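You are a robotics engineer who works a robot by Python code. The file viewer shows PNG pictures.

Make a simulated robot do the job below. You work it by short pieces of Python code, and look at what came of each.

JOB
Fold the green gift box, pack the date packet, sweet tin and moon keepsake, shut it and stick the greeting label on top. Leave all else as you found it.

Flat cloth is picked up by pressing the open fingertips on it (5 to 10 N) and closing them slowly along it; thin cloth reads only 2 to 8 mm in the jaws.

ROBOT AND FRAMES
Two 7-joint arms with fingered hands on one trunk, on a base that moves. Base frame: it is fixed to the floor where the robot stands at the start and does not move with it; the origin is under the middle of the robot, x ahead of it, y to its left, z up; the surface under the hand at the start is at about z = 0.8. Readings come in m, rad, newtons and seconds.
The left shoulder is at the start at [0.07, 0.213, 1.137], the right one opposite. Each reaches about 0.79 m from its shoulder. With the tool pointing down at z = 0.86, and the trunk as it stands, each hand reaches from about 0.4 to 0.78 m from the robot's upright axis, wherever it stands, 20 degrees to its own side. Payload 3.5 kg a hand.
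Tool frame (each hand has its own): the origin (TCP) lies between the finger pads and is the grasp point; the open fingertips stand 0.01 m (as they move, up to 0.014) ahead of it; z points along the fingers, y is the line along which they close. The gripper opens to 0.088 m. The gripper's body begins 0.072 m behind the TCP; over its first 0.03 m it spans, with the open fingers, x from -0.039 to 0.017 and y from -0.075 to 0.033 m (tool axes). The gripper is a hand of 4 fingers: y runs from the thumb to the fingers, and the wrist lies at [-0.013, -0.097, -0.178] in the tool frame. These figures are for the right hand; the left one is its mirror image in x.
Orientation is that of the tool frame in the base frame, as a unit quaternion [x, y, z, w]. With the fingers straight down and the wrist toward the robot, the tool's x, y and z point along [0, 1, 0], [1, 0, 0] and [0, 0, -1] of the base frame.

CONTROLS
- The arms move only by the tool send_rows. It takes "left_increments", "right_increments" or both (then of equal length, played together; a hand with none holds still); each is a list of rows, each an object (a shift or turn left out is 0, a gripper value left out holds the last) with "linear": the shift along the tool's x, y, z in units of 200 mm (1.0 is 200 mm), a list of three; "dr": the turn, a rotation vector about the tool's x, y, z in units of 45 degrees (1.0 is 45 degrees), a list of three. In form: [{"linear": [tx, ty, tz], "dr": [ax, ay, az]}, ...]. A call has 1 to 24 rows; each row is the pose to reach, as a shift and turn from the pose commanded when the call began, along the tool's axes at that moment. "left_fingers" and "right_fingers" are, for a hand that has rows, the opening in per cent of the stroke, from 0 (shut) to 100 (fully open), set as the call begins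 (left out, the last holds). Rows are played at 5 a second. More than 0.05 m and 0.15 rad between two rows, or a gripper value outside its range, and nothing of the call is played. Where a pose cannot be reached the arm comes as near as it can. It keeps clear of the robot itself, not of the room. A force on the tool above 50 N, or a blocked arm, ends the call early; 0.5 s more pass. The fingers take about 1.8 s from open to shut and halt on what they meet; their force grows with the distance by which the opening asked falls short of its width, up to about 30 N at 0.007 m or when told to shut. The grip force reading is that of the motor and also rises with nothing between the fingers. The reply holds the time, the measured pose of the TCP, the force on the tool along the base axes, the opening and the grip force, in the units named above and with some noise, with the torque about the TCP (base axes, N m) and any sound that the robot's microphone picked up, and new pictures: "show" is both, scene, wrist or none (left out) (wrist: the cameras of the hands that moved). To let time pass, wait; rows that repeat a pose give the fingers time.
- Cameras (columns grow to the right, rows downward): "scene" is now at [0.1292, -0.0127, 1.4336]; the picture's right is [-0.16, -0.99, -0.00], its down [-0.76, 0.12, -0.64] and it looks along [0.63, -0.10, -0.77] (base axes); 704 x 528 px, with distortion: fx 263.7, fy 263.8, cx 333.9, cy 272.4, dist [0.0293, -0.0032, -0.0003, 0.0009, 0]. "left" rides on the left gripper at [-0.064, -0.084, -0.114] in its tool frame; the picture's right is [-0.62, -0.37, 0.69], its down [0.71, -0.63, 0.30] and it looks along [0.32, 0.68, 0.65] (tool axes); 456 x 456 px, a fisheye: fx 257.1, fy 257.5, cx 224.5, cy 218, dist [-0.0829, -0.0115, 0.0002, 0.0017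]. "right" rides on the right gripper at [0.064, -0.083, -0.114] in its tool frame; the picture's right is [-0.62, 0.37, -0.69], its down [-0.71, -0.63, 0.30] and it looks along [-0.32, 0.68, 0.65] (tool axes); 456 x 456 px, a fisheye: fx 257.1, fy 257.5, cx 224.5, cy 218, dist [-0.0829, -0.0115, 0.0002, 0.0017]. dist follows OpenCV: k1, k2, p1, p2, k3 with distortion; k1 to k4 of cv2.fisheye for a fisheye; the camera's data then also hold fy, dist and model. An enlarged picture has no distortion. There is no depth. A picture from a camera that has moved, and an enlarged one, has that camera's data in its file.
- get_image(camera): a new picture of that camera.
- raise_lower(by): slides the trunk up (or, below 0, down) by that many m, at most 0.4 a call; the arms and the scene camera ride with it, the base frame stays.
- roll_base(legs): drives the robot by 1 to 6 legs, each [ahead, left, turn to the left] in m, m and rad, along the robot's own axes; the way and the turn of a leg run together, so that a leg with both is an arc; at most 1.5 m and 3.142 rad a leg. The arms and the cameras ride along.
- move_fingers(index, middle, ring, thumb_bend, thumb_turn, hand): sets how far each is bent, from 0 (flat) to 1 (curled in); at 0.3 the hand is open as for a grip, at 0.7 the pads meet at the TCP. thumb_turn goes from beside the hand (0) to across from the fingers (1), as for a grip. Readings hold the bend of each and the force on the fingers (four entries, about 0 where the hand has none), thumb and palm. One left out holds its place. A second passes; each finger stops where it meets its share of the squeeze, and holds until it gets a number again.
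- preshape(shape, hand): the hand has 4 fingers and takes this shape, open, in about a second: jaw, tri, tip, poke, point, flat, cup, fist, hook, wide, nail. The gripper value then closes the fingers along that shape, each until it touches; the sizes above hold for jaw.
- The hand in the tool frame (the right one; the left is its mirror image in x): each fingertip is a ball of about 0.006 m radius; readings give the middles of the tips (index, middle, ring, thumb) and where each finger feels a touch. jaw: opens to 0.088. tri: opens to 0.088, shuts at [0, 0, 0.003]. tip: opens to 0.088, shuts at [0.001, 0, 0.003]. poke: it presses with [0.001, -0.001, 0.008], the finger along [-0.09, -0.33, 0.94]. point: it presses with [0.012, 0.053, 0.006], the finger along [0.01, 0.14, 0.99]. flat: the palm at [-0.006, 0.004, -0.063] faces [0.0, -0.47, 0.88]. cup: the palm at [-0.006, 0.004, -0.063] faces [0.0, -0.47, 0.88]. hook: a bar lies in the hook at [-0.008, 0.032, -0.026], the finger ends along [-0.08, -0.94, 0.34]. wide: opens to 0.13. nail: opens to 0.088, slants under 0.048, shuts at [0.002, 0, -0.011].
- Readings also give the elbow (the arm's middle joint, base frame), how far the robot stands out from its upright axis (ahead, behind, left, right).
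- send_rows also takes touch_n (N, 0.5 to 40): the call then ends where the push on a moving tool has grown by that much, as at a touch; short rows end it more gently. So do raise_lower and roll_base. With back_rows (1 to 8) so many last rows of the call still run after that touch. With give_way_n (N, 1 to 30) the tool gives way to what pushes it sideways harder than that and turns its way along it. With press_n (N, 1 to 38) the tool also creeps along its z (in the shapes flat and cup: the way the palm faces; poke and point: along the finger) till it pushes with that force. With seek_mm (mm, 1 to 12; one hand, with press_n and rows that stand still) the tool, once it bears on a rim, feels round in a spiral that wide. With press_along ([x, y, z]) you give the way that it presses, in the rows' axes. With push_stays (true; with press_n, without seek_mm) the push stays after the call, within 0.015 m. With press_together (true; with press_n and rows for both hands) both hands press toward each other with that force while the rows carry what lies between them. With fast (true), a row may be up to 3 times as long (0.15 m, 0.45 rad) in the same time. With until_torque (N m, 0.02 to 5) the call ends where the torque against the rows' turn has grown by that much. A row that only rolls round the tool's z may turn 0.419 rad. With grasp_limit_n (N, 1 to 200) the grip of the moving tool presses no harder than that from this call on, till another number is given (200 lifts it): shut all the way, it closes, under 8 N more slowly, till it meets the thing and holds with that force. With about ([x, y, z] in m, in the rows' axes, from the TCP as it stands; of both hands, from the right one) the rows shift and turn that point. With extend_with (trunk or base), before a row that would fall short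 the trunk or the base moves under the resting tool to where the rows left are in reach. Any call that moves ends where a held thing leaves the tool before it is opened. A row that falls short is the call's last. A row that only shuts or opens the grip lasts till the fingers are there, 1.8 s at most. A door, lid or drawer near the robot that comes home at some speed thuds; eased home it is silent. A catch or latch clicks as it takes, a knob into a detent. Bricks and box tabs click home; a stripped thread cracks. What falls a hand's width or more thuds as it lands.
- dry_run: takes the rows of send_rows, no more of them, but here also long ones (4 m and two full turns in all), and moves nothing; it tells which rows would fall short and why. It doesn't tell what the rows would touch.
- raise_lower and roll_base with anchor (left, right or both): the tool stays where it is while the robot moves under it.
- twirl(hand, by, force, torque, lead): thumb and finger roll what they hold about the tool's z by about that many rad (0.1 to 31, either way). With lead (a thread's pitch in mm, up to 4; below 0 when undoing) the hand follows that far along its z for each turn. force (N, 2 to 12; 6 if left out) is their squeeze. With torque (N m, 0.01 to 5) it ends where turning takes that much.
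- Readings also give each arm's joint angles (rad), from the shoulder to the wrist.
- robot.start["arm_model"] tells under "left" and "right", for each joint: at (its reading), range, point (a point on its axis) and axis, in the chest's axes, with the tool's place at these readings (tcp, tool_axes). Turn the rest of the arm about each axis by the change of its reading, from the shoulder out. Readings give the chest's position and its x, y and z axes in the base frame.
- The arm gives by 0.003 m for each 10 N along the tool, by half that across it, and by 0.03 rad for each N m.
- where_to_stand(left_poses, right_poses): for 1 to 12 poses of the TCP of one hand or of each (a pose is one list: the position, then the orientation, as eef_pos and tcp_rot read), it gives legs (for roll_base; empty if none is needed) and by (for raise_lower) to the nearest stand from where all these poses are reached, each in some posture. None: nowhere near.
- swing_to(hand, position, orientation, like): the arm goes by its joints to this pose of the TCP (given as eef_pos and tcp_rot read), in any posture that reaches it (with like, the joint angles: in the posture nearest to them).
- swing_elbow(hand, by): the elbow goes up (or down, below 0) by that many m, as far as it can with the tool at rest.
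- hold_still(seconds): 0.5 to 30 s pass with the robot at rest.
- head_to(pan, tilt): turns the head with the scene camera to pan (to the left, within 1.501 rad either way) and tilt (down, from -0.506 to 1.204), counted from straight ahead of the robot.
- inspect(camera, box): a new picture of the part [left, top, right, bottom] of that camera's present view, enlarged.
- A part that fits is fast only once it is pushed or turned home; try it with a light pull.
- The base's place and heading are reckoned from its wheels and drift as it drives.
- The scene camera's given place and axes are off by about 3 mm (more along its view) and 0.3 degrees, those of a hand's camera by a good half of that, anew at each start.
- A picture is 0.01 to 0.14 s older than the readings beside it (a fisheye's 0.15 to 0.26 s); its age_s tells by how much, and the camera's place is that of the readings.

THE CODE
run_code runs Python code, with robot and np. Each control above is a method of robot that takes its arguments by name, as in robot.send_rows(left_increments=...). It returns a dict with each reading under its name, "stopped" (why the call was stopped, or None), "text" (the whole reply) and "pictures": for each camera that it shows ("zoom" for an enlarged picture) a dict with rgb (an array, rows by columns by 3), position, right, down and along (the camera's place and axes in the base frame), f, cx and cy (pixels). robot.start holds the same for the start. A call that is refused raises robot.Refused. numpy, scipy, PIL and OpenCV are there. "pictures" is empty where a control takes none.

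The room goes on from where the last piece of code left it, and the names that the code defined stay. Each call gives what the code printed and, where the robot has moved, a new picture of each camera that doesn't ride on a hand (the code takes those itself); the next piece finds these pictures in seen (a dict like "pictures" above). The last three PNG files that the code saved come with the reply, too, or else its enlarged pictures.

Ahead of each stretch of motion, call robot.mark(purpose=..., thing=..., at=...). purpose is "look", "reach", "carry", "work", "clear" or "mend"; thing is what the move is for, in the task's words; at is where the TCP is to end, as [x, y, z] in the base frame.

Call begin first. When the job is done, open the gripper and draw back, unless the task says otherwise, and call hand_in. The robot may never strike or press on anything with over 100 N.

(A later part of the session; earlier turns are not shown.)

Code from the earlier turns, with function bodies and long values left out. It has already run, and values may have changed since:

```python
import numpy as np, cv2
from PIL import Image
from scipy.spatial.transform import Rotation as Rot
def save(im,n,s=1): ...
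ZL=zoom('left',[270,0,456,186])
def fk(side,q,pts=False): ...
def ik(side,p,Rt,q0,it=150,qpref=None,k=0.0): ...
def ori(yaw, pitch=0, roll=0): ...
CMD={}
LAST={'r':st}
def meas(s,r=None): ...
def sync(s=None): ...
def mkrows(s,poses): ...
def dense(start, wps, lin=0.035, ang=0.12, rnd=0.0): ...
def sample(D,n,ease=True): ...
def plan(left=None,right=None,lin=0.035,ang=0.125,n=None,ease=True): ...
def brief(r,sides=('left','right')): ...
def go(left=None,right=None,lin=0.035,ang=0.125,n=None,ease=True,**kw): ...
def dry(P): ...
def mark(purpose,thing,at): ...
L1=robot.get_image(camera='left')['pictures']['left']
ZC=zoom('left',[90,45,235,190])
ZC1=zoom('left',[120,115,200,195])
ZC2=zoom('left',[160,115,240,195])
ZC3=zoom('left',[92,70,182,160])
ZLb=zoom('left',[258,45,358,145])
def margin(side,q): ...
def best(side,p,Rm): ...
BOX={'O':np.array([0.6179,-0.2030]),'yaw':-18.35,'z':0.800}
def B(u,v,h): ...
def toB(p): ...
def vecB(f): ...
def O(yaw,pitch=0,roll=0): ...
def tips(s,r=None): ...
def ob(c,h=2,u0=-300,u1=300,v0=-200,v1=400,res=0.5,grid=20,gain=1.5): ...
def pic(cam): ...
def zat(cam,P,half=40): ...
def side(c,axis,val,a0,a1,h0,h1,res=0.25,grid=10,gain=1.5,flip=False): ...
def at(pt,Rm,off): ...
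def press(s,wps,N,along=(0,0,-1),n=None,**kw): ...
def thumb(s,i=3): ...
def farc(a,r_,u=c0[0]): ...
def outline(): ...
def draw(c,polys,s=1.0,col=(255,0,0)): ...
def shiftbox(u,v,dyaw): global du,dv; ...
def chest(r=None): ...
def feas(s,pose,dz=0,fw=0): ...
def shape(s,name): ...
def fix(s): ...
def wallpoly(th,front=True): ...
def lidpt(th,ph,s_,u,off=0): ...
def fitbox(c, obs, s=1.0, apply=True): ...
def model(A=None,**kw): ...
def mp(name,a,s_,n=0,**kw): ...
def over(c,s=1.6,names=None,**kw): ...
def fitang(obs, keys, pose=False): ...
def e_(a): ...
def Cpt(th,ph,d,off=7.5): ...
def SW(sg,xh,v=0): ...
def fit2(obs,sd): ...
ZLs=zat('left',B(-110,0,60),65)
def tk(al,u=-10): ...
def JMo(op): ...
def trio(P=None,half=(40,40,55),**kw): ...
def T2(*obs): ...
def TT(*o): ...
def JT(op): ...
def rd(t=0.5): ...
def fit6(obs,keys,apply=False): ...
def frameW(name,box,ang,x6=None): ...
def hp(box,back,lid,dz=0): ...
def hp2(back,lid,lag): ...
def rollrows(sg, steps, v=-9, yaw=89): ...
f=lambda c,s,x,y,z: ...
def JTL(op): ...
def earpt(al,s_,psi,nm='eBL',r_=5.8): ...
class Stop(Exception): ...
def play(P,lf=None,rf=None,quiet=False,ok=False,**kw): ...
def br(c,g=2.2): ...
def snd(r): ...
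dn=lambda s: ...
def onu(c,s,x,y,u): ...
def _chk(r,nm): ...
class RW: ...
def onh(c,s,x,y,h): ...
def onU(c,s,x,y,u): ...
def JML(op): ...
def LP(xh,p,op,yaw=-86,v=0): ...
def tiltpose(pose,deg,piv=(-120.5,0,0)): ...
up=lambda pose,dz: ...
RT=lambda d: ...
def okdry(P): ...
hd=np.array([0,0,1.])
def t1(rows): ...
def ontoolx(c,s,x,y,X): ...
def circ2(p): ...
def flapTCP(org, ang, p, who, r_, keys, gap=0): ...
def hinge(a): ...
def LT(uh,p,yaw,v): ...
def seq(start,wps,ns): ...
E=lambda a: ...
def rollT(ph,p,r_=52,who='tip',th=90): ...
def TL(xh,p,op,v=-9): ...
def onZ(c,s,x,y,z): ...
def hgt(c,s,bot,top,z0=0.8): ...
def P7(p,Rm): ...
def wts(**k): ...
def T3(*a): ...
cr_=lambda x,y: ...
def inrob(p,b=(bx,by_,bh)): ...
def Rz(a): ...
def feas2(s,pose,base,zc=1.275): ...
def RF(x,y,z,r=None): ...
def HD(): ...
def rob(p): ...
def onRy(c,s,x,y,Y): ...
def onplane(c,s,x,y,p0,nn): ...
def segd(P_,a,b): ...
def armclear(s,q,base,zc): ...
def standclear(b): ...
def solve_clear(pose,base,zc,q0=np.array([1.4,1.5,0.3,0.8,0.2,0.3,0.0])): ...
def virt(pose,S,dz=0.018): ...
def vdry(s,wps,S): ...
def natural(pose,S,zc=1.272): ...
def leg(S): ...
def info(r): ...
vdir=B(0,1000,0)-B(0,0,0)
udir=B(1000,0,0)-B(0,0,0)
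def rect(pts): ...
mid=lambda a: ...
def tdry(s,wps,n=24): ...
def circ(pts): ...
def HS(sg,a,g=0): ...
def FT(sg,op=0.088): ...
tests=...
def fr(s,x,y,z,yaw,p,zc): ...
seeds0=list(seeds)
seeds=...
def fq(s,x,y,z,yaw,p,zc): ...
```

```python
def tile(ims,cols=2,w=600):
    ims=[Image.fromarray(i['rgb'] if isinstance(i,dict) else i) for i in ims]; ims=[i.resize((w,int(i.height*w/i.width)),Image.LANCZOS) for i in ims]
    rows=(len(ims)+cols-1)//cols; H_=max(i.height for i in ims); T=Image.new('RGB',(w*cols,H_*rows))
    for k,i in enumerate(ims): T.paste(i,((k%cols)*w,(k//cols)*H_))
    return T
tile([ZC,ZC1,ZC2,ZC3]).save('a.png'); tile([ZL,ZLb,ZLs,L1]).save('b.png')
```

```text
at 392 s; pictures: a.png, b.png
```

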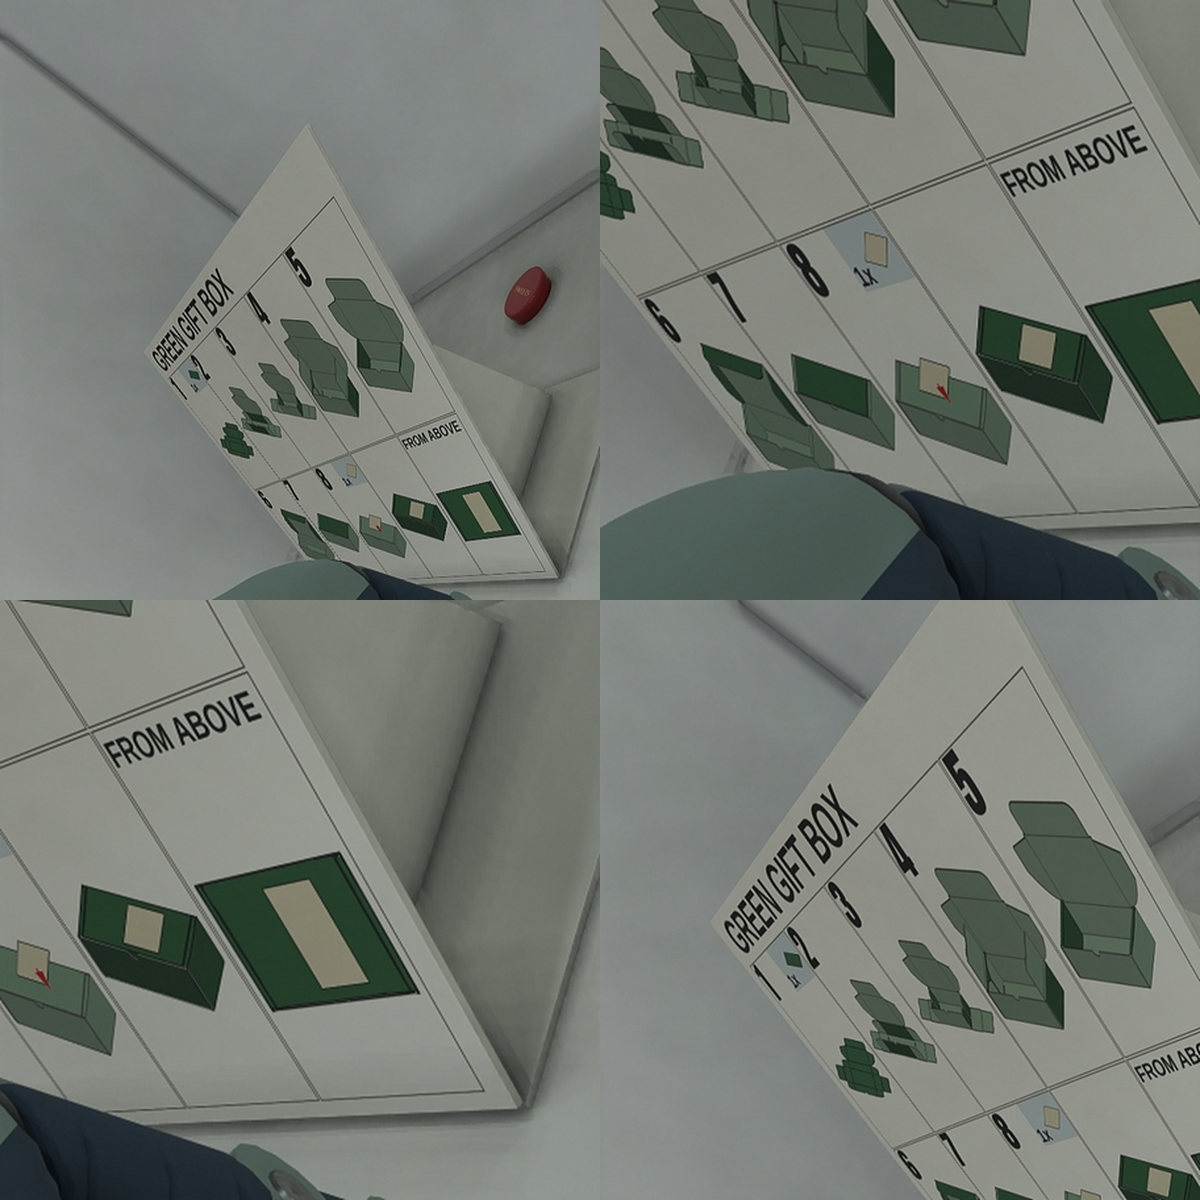

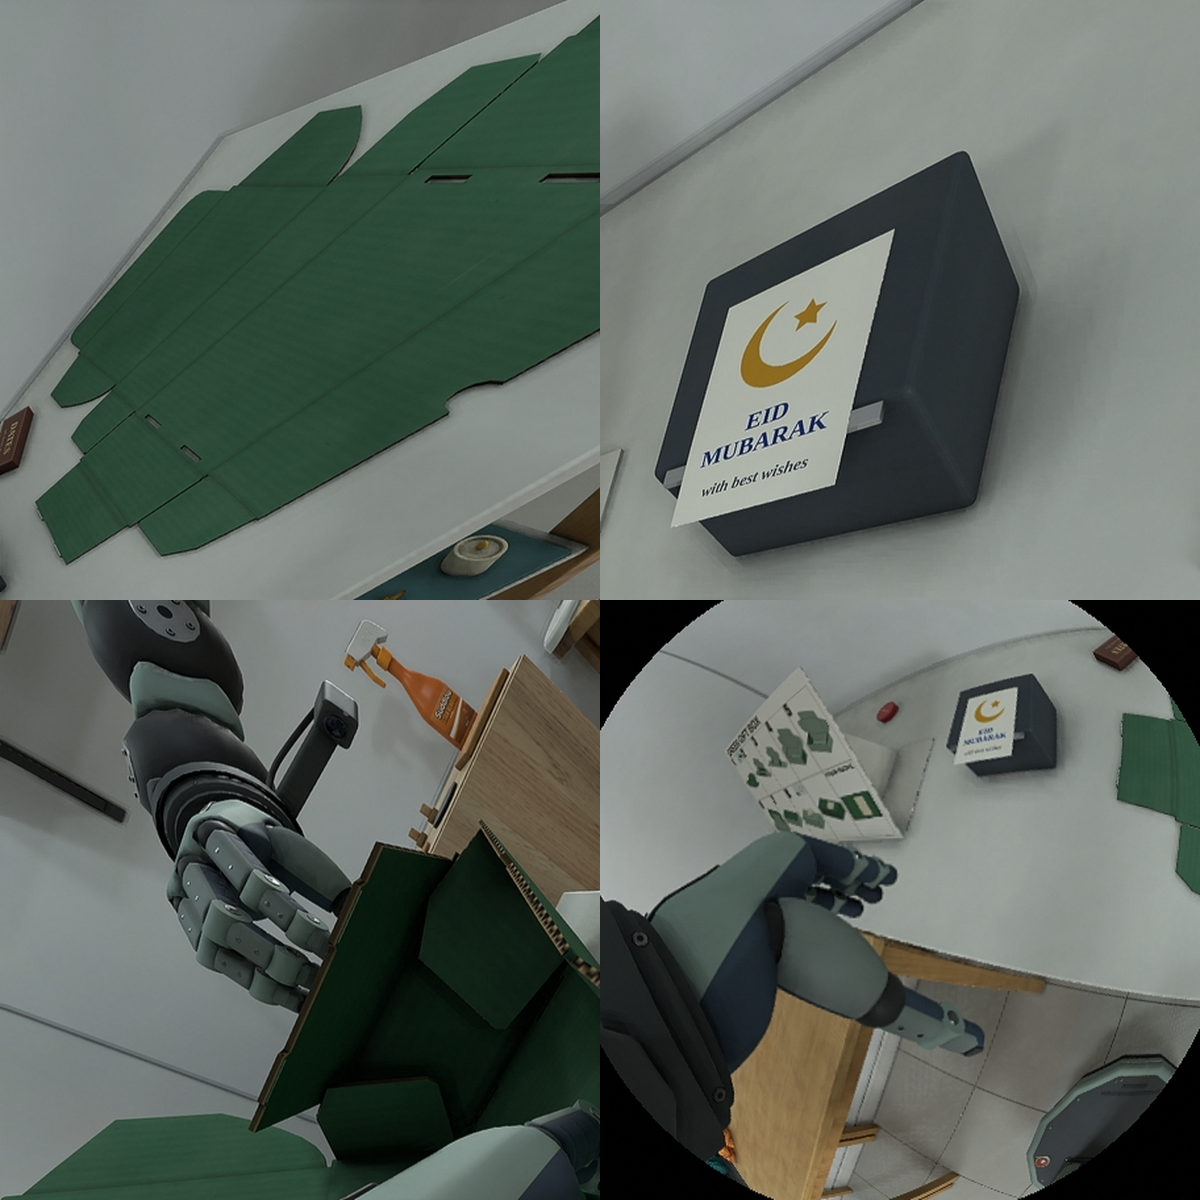

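```python
p=B(20,-480,0); SB=(p[0],p[1],BOX['yaw']); print(leg(SB))
mark('carry','moon keepsake',[0.536,0.196,0.945])
r=info(robot.roll_base(legs=[leg(SB)])); sync(); print(r['left_finger forces'],r['left_opening'])
cl=pic('left'); save(cl,'b.png',2); cs_=zat('scene',B(0,20,90),66); save(cs_,'a.png',1.3)
```

```text
[-0.2725, -0.2823, 0.2343]
{'left_touch': [[-0.0054, 0.0376, 0.0027], [0.0081, 0.0384, 0.0051], None, [-0.0015, -0.0421, -0.0016]]} 394.2 None [0.076, -0.0154, -0.304] [0.0818, -0.0167, 1.2756] [-0.839, 0.001] [0.5389, 0.1893, 0.9452] [0.1858, -0.4, 0.9503]
[6.1, 2.1, 0.0, 0.0, 7.8, 0.1] 0.0774
at 394 s; pictures: scene, b.png, a.png
```

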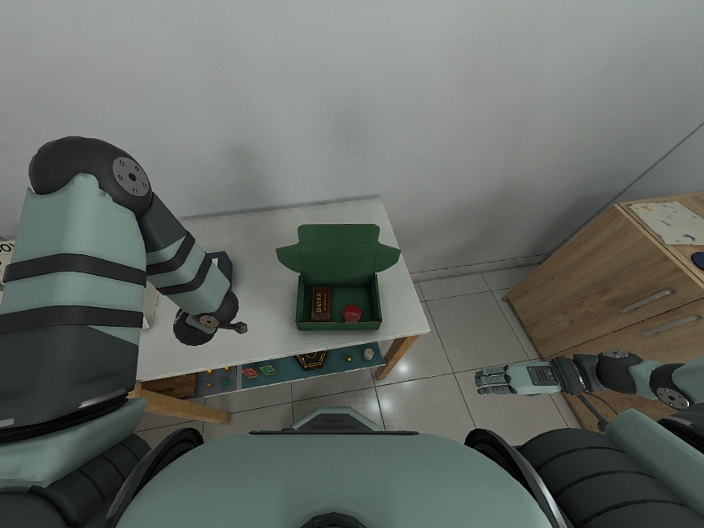

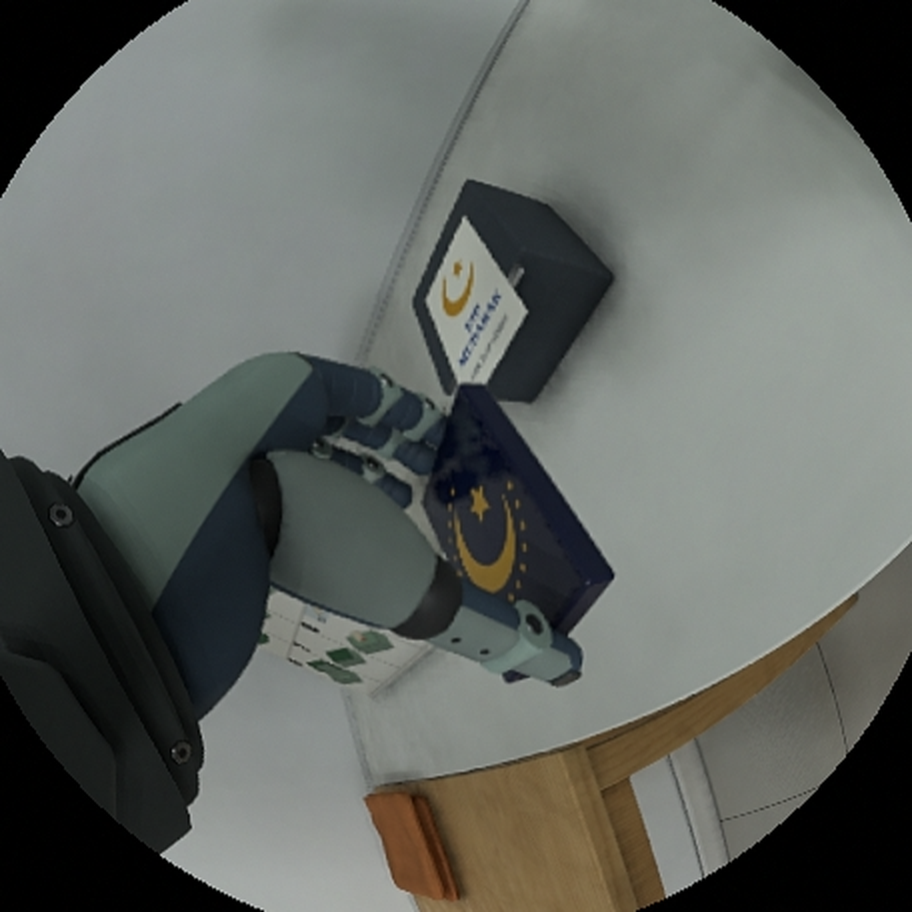

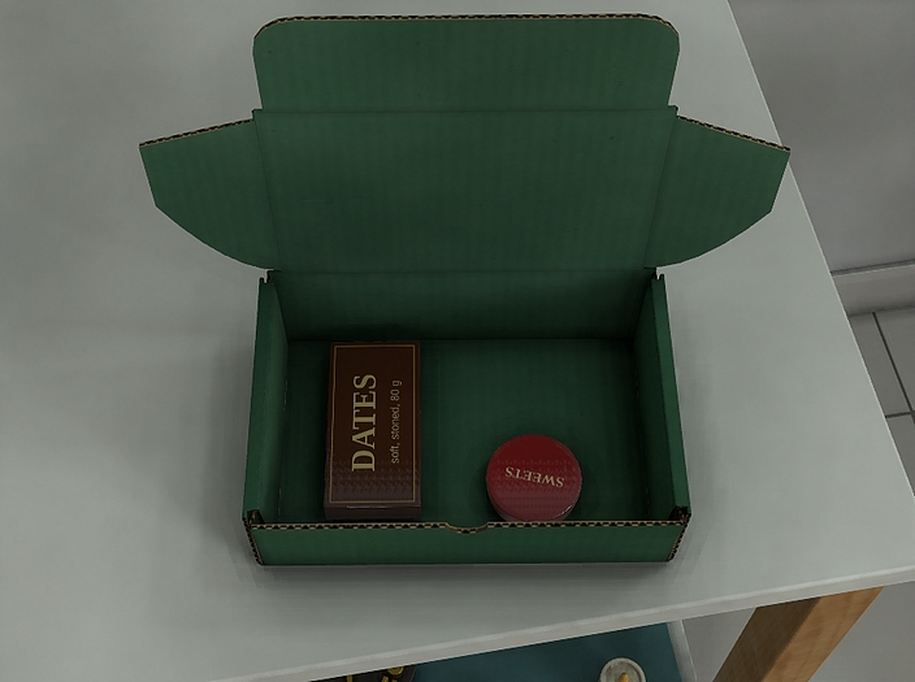

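```python
obs=[(cs_,1.3,261,565,'base',119,-75),(cs_,1.3,671,561,'base',-119,-75),(cs_,1.3,249,526,'front',115.5,73),(cs_,1.3,682,522,'front',-115.5,73),(cs_,1.3,268,270,'back',115.5,73),(cs_,1.3,657,268,'back',-115.5,73),(cs_,1.3,253,110,'lid',108,145),(cs_,1.3,678,106,'lid',-108,145),(cs_,1.3,243,516,'sideL',-75.5,73),(cs_,1.3,690,513,'sideR',-75.5,73),(cs_,1.3,260,279,'sideL',75.5,73),(cs_,1.3,663,276,'sideR',75.5,73),(cs_,1.3,139,146,'dustL',117,64),(cs_,1.3,790,149,'dustR',117,64)]
fitang(obs,['front','back','lid','dustL','dustR'],True); vdir=B(0,1000,0)-B(0,0,0); udir=B(1000,0,0)-B(0,0,0)
print('packet',[onh(cs_,1.3,*p,19.3) for p in ((330,342),(419,341),(421,506),(324,506))],'tin',onh(cs_,1.3,534,476,18.3),onh(cs_,1.3,534,434,18.3))
kl=at(B(-38,36,9.2),O(-90,1.7,16),(-0.0005,-0.003,0.002))
wps=[(B(250,-45,125),O(-35,5,20)),(B(150,-10,112),O(-80,8,18)),(B(20,22,106),O(-90,4,16)),up(kl,0.075),up(kl,0.010)]
P=plan(left=wps); print(len(P['left']))
if okdry(P):
    mark('carry','moon keepsake',kl[0])
    r=play(P); print(tips('left'),r['left_elbow'])
    cl=pic('left'); save(cl,'b.png',2); cs_=zat('scene',B(0,20,60),60); save(cs_,'a.png',1.3)
```

```text
{'front': 86.1, 'back': 85.5, 'lid': 2.3, 'dustL': 0.2, 'dustR': 4.7} pose [-2.92  0.77 -0.23] res mm [-0.9, -0.1, -0.7, 0.2, 0.7, -0.1, 0.8, 0.1, 0.0, 0.3, -0.9, -0.2, -0.0, -0.3, -0.2, 0.3, 0.6, 0.9, -0.4, 0.6, 1.0, -0.8, -0.4, -0.7, -1.1, -0.2, 1.4, -0.1]
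{'O': array([ 0.531, -0.171]), 'yaw': np.float64(-16.887670515471584), 'z': 0.8}
packet [array([81.8, 62.4, 19.3]), array([26.4, 62.6, 19.3]), array([ 25.2, -46.9,  19.3]), array([ 81.4, -46.4,  19.3])] tin [-41.3 -28.2  18.3] [-42.5  -1.1  18.3]
23
every row is in reach
left fingertips at the last pose, as now bent (base frame): [[0.535, -0.26, 0.819], [0.548, -0.265, 0.822], [0.562, -0.263, 0.83], [0.565, -0.176, 0.819]]
t 399.3 stopped: None
  left p [ 0.55  -0.221  0.822] err mm [-2.7 -0.5  0.2] deg 0.2 F [-0.4, -0.2, -1.3] open 0.0766 ff [7.0, 0.9, 0.0, 0.1, 7.4, 0.0] q [1.56, -0.24, 0.1, 1.16, -0.49, 0.04, -1.34]
  * left_touch [[-0.0062, 0.0381, 0.0031], [0.0085, 0.0376, 0.0073], None, [-0.0007, -0.0417, -0.0002]]
  * left joints allow a turn about the tool's z of [1.047, -2.443]
[[-82.4  28.9  18.4]
 [-83.3  43.9  21.4]
 [-78.   55.7  28.3]
 [  4.5  34.4  18. ]] [0.4561, 0.011, 1.2414]
at 399 s; pictures: scene, b.png, a.png
```

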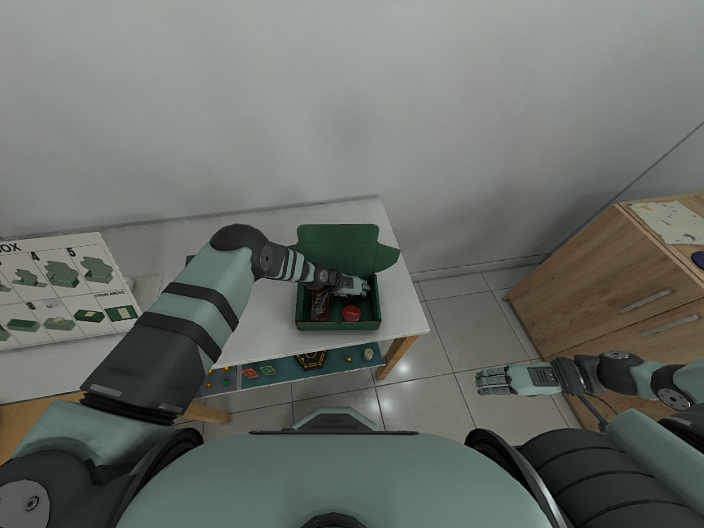

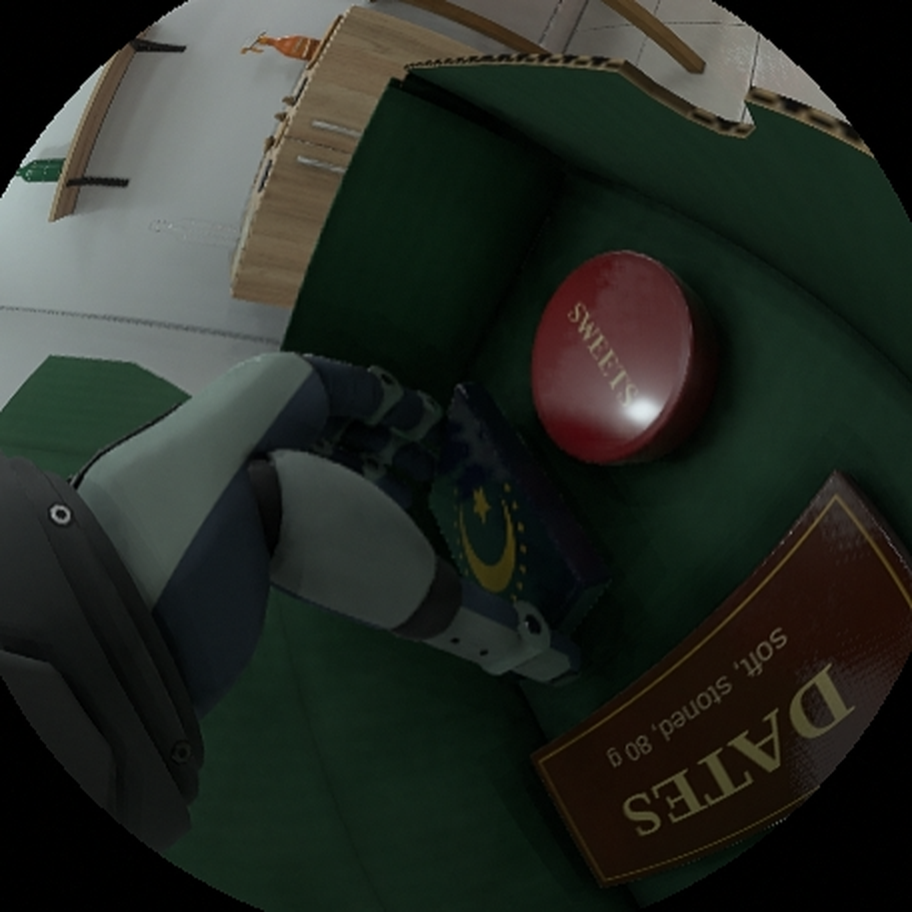

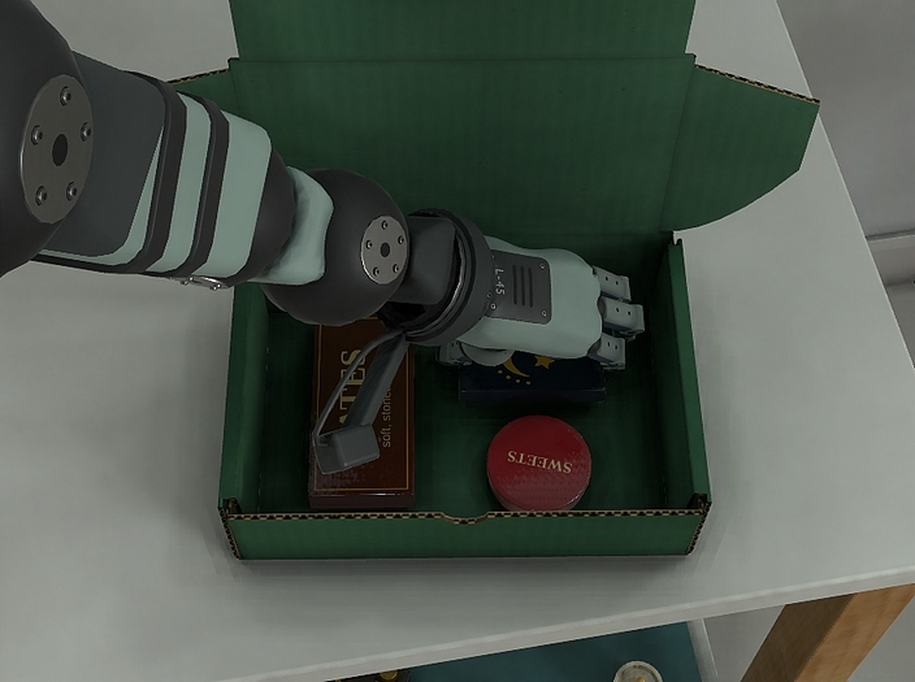

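```python
mark('carry','moon keepsake',kl[0])
r=play({'left':seq(CMD['left'],[up(kl,0.0012)],[3])}); print(tips('left')[:,2])
def HG(sg,a,g=20): return Rot.from_rotvec(udir*np.radians(g)).as_matrix()@HS(sg,a,0)
print('fingers point',toB(B(0,0,0)+HG(1,45)[:,2]).round())
MT=lambda sg:np.array([sg*0.009,0.050,0.003])
def CP(sg,u,v,h,a=45,g=20): return at(B(sg*u,v,h),HG(sg,a,g),MT(sg))
c0=CMD['left']
wl=[up(c0,0.075),(B(40,0,115),O(-85,5,14)),(B(170,-25,135),ori(BOX['yaw']-40,20,25)) if False else (B(170,-25,135),Rot.from_matrix(O(-85,5,14)).as_matrix()),CP(1,235,55,165),CP(1,185,112,164),CP(1,176,115,164)]
def slerp(Ra,Rb,t): return Ra@Rot.from_rotvec(Rot.from_matrix(Ra.T@Rb).as_rotvec()*t).as_matrix()
wl[1]=(B(30,0,115),slerp(O(-90,2,16),HG(1,45),0.12)); wl[2]=(B(150,-25,140),slerp(O(-90,2,16),HG(1,45),0.6))
wr=[(B(-290,-130,160),slerp(CMD['right'][1],HG(-1,45),0.55)),CP(-1,235,50,165),CP(-1,185,107,164),CP(-1,176,110,164)]
print(np.degrees(np.linalg.norm(Rot.from_matrix(O(-90,2,16).T@HG(1,45)).as_rotvec())))
P=plan(left=wl,right=wr); P={s:[CMD[s]]+P[s] for s in P}; print(len(P['left']))
for i in range(0,len(P['left']),2):
    p_,R_=P['left'][i]; print(i,[toB(p_+R_@np.array(t)).round().tolist() for t in ((0.023,0.05,0),(0,-0.05,0),(0.013,-0.097,-0.178),(-0.064,-0.084,-0.114))])
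ok=okdry(P)
```

```text
t 400.2 stopped: None
  left p [ 0.55  -0.222  0.814] err mm [-2.8 -1.8  1.5] deg 0.3 F [-1.6, 0.9, 2.2] open 0.077 ff [5.9, 2.2, 0.0, 0.0, 8.1, 0.0] q [1.52, -0.24, 0.09, 1.13, -0.49, 0.03, -1.34]
  * left_touch [[-0.0048, 0.0374, 0.0028], [0.0086, 0.0362, 0.0034], None, [-0.0013, -0.0426, -0.0009]]
  * left joints allow a turn about the tool's z of [0.873, -2.443]
[11.6 14.2 20.7 10.9]
fingers point [-707.  664. -242.]
158.71217100627402
30
0 [[-91.0, 58.0, 20.0], [9.0, 36.0, 11.0], [61.0, -1.0, 184.0], [46.0, -57.0, 102.0]]
2 [[-91.0, 58.0, 73.0], [9.0, 36.0, 63.0], [61.0, -1.0, 237.0], [46.0, -57.0, 154.0]]
4 [[-53.0, 47.0, 112.0], [42.0, 13.0, 94.0], [108.0, -20.0, 263.0], [78.0, -79.0, 187.0]]
6 [[-3.0, 35.0, 131.0], [82.0, -16.0, 103.0], [169.0, -47.0, 263.0], [118.0, -105.0, 198.0]]
8 [[28.0, 37.0, 138.0], [98.0, -29.0, 103.0], [203.0, -63.0, 251.0], [134.0, -116.0, 199.0]]
10 [[60.0, 38.0, 142.0], [113.0, -41.0, 104.0], [233.0, -81.0, 238.0], [150.0, -126.0, 202.0]]
12 [[92.0, 37.0, 145.0], [125.0, -52.0, 107.0], [258.0, -102.0, 225.0], [164.0, -134.0, 207.0]]
14 [[125.0, 35.0, 145.0], [137.0, -62.0, 112.0], [277.0, -125.0, 214.0], [178.0, -142.0, 213.0]]
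16 [[157.0, 30.0, 144.0], [148.0, -70.0, 119.0], [291.0, -148.0, 205.0], [191.0, -148.0, 220.0]]
18 [[179.0, 34.0, 145.0], [152.0, -64.0, 132.0], [292.0, -159.0, 204.0], [198.0, -141.0, 233.0]]
20 [[198.0, 40.0, 148.0], [153.0, -53.0, 148.0], [287.0, -165.0, 208.0], [202.0, -129.0, 248.0]]
22 [[214.0, 44.0, 149.0], [156.0, -39.0, 165.0], [279.0, -168.0, 215.0], [208.0, -115.0, 264.0]]
24 [[228.0, 47.0, 151.0], [161.0, -24.0, 183.0], [268.0, -168.0, 227.0], [215.0, -100.0, 281.0]]
26 [[230.0, 57.0, 152.0], [159.0, -2.0, 198.0], [252.0, -156.0, 240.0], [216.0, -79.0, 294.0]]
28 [[190.0, 102.0, 152.0], [119.0, 44.0, 197.0], [212.0, -110.0, 240.0], [176.0, -33.0, 293.0]]
every row is in reach
left fingertips at the last pose, as now bent (base frame): [[0.686, -0.044, 0.981], [0.683, -0.041, 0.967], [0.672, -0.04, 0.956], [0.61, -0.085, 0.997]]
right fingertips at the last pose, as now bent (base frame): [[0.577, -0.351, 0.983], [0.572, -0.35, 0.969], [0.565, -0.35, 0.957], [0.553, -0.306, 0.991]]
at 400 s; pictures: scene
```

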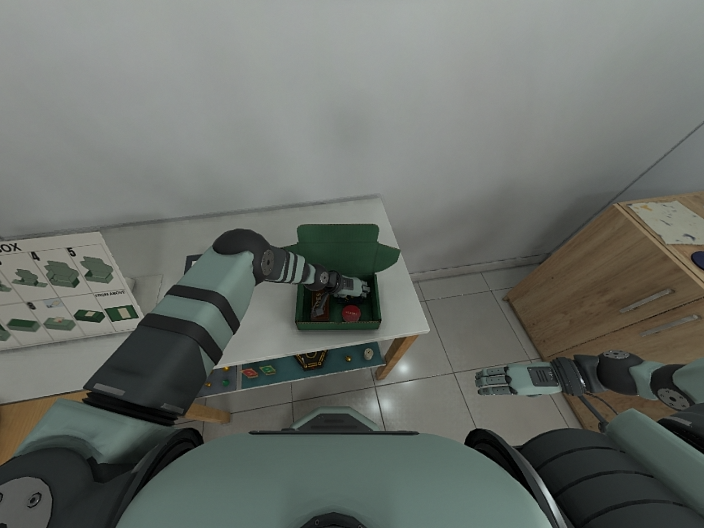

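```python
mark('reach','lid dust flaps of the gift box',P['left'][-1][0])
r=play(P,lf=69,rf=100,grasp_limit_n=200); print(tips('left'),tips('right'),r['left_fingertips'],r['right_fingertips'])
cs_=zat('scene',B(0,20,100),72); save(cs_,'a.png',1.3)
c1=zat('scene',B(165,80,165),24); c2=zat('scene',B(-165,80,165),24); save(c1,'b.png',1.3); save(c2,'c.png',1.3)
```

```text
t 409.0 stopped: None
  left p [ 0.633 -0.022  0.985] err mm [-18.6  35.9  -0.1] deg 0.2 F [-0.2, -0.6, -0.6] open 0.0892 ff [0.0, 0.0, 0.1, 0.0, 0.0, 0.0] q [1.43, 0.77, 0.6, 1.98, -1.03, 0.92, -0.26]
  right p [ 0.505 -0.358  0.985] err mm [-58.3 -28.3  -0.4] deg 0.3 F [-0.5, -0.7, 0.4] open 0.0864 ff [0.0, 0.0, 0.1, 0.0, 0.0, 0.0] q [2.96, 2.56, -0.21, 2.07, 0.01, 0.55, -0.97]
  * right hand out of reach, approached as far as the arm can row 13 (row 13: joint 1, 2 at its end (1 is at the shoulder); short by 0.031 m and 0.0 rad)
  * left joints allow a turn about the tool's z of [3.84, -3.665]
  * right joints allow a turn about the tool's z of [0.0, -0.698]
[[206.3  90.3 177.3]
 [205.2  87.3 163.7]
 [208.3  80.8 151.5]
 [134.4  21.5 197.4]] [[-218.6   65.8  177.5]
 [-218.8   62.3  161.8]
 [-221.9   55.9  151.6]
 [-151.4   -2.4  198. ]] [[-0.0048, 0.05, 0.0013], [0.009, 0.0505, 0.0034], [0.0227, 0.0514, -0.0002], [-0.0001, -0.0514, 0.0012]] [[0.0052, 0.0479, 0.0027], [-0.0108, 0.0495, 0.0041], [-0.0225, 0.0499, 0.0001], [0.0012, -0.0499, 0.0004]]
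at 409 s; pictures: scene, a.png, b.png, c.png
```

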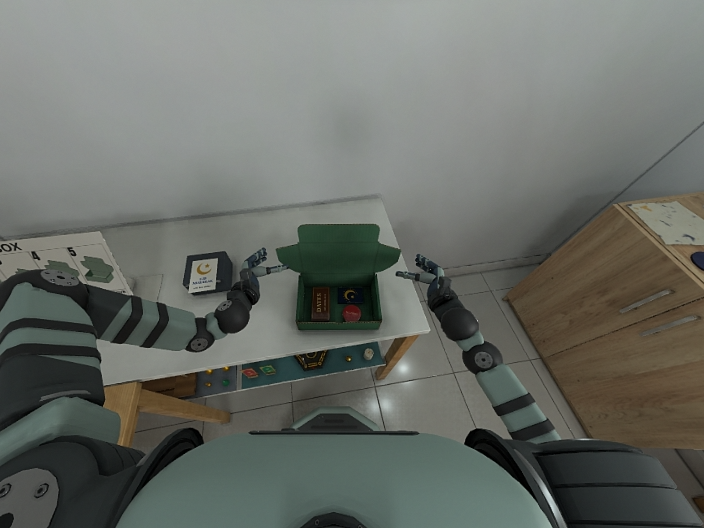

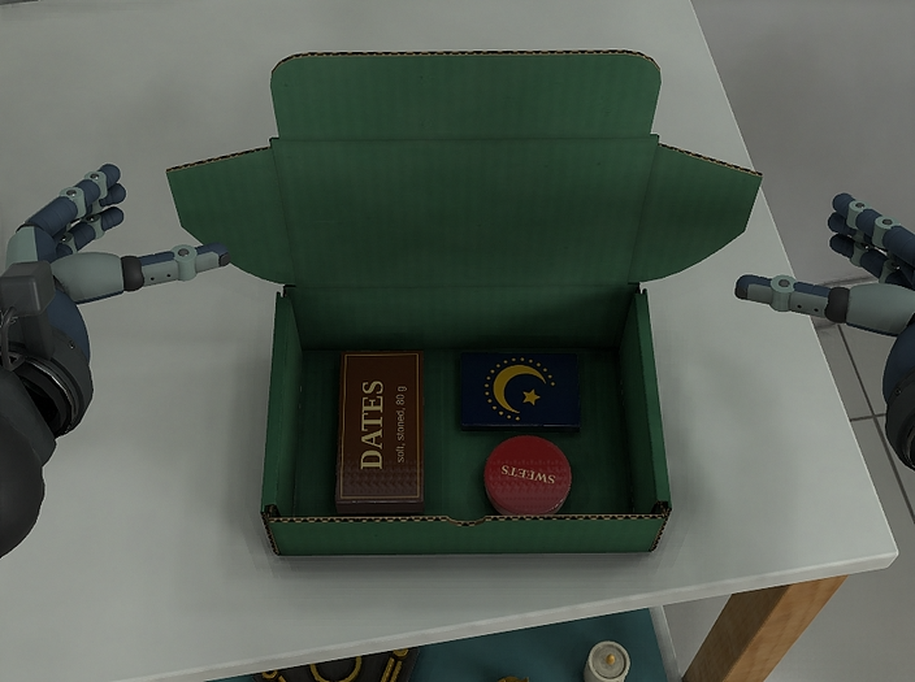

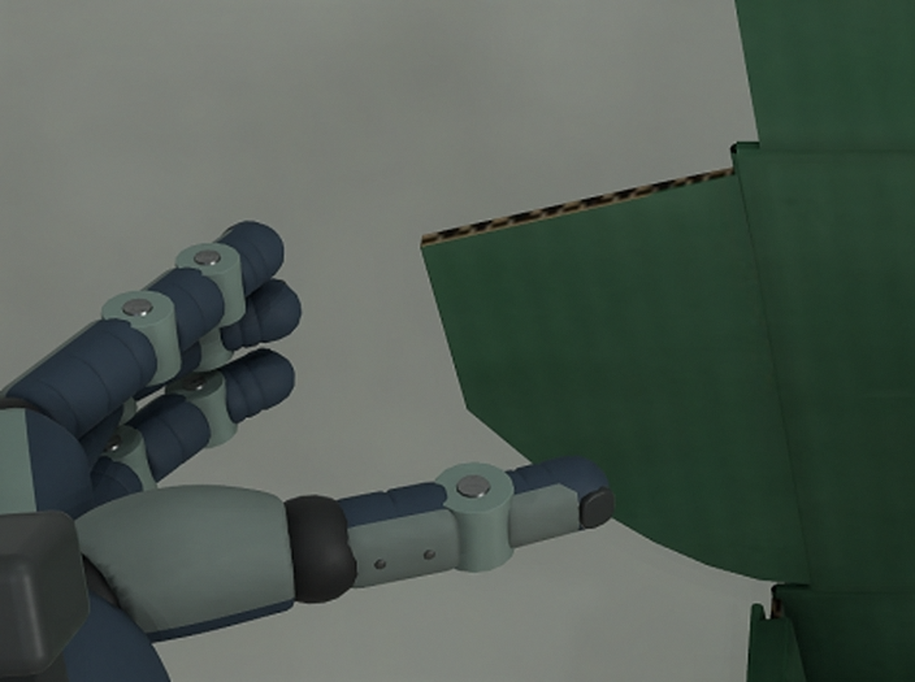

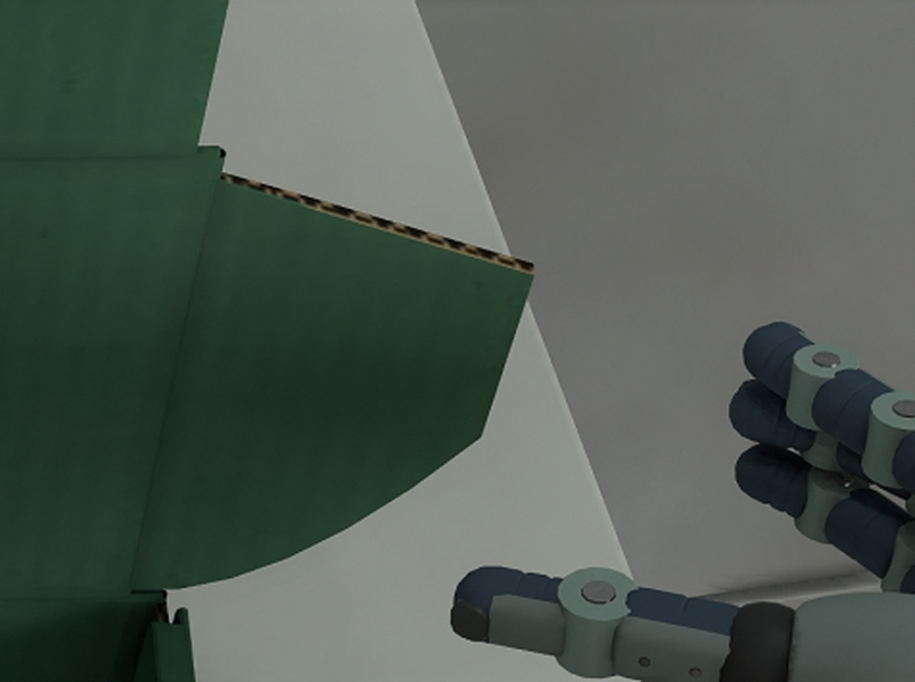

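```python
sync(); r=LAST['r']; qr=np.array(r['right_joint angles']); ql=np.array(r['left_joint angles']); print(r['right_elbow'],r['left_elbow'],toB(r['right_elbow']))
c_,A_=chest()
def FKW(s,q):
    p,Rm,Pj,_=fk(s,q,True); return c_+A_@p,A_@Rm,Pj@A_.T+c_
def IKW(s,pose,q0,k=0.0): return ik(s,A_.T@(pose[0]-c_),A_.T@pose[1],q0,it=100,k=k)
for tgt in (CMD['right'],CP(-1,260,20,175)):
    qt,e1,e2=IKW('right',tgt,ql); print(qt.round(2),e1)
    for t in np.linspace(0,1,9):
        p,Rm,Pj=FKW('right',qr+(qt-qr)*t); print('  ',round(t,2),'tcp',toB(p).round(),'thumb',toB(p+Rm@np.array([0,-0.05,0])).round(),'fing',toB(p+Rm@np.array([0,0.05,0])).round(),'elbow',toB(Pj[3]).round())
```

```text
[0.0148, -0.3858, 1.0279] [0.4724, 0.2859, 1.2206] [-355.435 -431.152  227.9  ]
[ 1.46  0.89  0.52  2.01 -1.04  0.78 -0.26] 8.687341901936971e-08
   0.0 tcp [-188.   29.  187.] thumb [-152.   -5.  199.] fing [-223.   62.  175.] elbow [-355. -432.  226.]
   0.12 tcp [-292.   -0.  154.] thumb [-250.  -26.  165.] fing [-333.   25.  144.] elbow [-404. -464.  271.]
   0.25 tcp [-373.  -24.  155.] thumb [-328.  -44.  161.] fing [-418.   -3.  149.] elbow [-444. -475.  326.]
   0.38 tcp [-423.  -30.  177.] thumb [-376.  -48.  178.] fing [-470.  -12.  175.] elbow [-473. -464.  382.]
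   0.5 tcp [-436.  -18.  202.] thumb [-390.  -36.  200.] fing [-482.    1.  205.] elbow [-489. -431.  429.]
   0.62 tcp [-413.    6.  219.] thumb [-368.  -15.  215.] fing [-458.   27.  223.] elbow [-491. -383.  462.]
   0.75 tcp [-358.   29.  220.] thumb [-315.    3.  218.] fing [-400.   54.  222.] elbow [-480. -326.  473.]
   0.88 tcp [-279.   40.  206.] thumb [-239.   10.  210.] fing [-319.   70.  203.] elbow [-456. -269.  462.]
   1.0 tcp [-187.   30.  185.] thumb [-152.   -3.  197.] fing [-222.   64.  173.] elbow [-420. -222.  431.]
[ 1.52  1.06  0.37  2.14 -1.15  0.65 -0.4 ] 9.139779483891586e-07
   0.0 tcp [-188.   29.  187.] thumb [-152.   -5.  199.] fing [-223.   62.  175.] elbow [-355. -432.  226.]
   0.12 tcp [-277.   -0.  160.] thumb [-236.  -27.  171.] fing [-318.   27.  149.] elbow [-400. -464.  266.]
   0.25 tcp [-347.  -25.  159.] thumb [-303.  -47.  166.] fing [-392.   -3.  152.] elbow [-437. -479.  316.]
   0.38 tcp [-391.  -37.  175.] thumb [-345.  -57.  178.] fing [-437.  -17.  171.] elbow [-465. -474.  367.]
   0.5 tcp [-406.  -36.  195.] thumb [-360.  -56.  196.] fing [-452.  -15.  195.] elbow [-484. -450.  413.]
   0.62 tcp [-392.  -25.  211.] thumb [-348.  -47.  210.] fing [-437.   -2.  212.] elbow [-492. -411.  447.]
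   0.75 tcp [-354.  -12.  216.] thumb [-311.  -38.  217.] fing [-396.   14.  215.] elbow [-489. -362.  464.]
   0.88 tcp [-296.   -6.  210.] thumb [-257.  -36.  215.] fing [-336.   24.  205.] elbow [-475. -310.  462.]
   1.0 tcp [-227.  -12.  196.] thumb [-191.  -45.  208.] fing [-262.   21.  184.] elbow [-450. -263.  442.]
at 409 s; pictures: none, as the robot has not moved
```

```python
tgt=CP(-1,260,30,172); qt,e1,e2=IKW('right',tgt,ql)
mark('mend','right arm posture for the lid dust flap',tgt[0])
try:
    r=robot.swing_to(hand='right',position=tgt[0].round(4).tolist(),orientation=Rot.from_matrix(tgt[1]).as_quat().round(5).tolist(),like=qt.round(3).tolist()); LAST['r']=r; CMD['right']=tgt; brief(r)
except robot.Refused as e: print('refused',e)
```

```text
t 412.3 stopped: None
  left p [ 0.633 -0.023  0.985] err mm [ 0.  -0.3  0. ] deg 0.2 F [-0.8, -0.6, 0.2] open 0.0892 ff [0.0, 0.1, 0.0, 0.0, 0.1, 0.0] q [1.43, 0.77, 0.61, 1.99, -1.03, 0.92, -0.26]
  right p [ 0.463 -0.388  0.993] err mm [-0.2 -0.2  0.1] deg 0.3 F [0.0, 0.3, -0.5] open 0.0864 ff [0.0, 0.0, 0.0, 0.1, 0.0, 0.1] q [1.53, 1.04, 0.37, 2.12, -1.14, 0.66, -0.37]
at 412 s; pictures: scene
```

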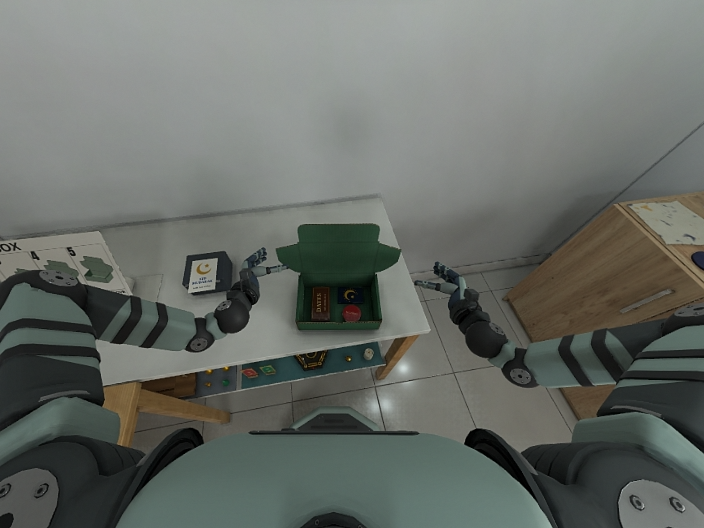

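```python
p,Rm=meas('left')
print('idx dip',ontoolx(c1,1.3,207,258,-0.012),'pip',ontoolx(c1,1.3,137,307,-0.0135),'ring dip',ontoolx(c1,1.3,199,382,0.013),'pip',ontoolx(c1,1.3,113,447,0.010))
cl=pic('left'); cr=pic('right'); save(cl,'a.png',2); save(cr,'b.png',2)
print('flapL',onplane(c1,1.3,421,240,B(0,0,191),hd),toB(onplane(c1,1.3,421,240,B(0,0,191.5),hd)),'flapR',toB(onplane(c2,1.3,534,268,B(0,0,191.5),hd)),'lid corners',toB(onplane(c1,1.3,731,147,B(0,0,219.3),hd)),toB(onplane(c2,1.3,226,151,B(0,0,219.3),hd)))
```

```text
idx dip (array([211.9,  84. , 187.3]), array([-12. ,  47.5,  -9.6])) pip (array([220.7,  66.4, 195.4]), array([-13.5,  40.1, -29.5])) ring dip (array([216.5,  70.1, 165.8]), array([ 13. ,  46.8, -16.9])) pip (array([226.7,  46.8, 177.5]), array([ 10. ,  35.7, -42.4]))
flapL [ 0.661 -0.033  0.991] [170.025  84.732 191.5  ] flapR [-171.723   78.089  191.5  ] lid corners [107.379  84.426 219.3  ] [-109.413   84.701  219.3  ]
at 412 s; pictures: a.png, b.png
```

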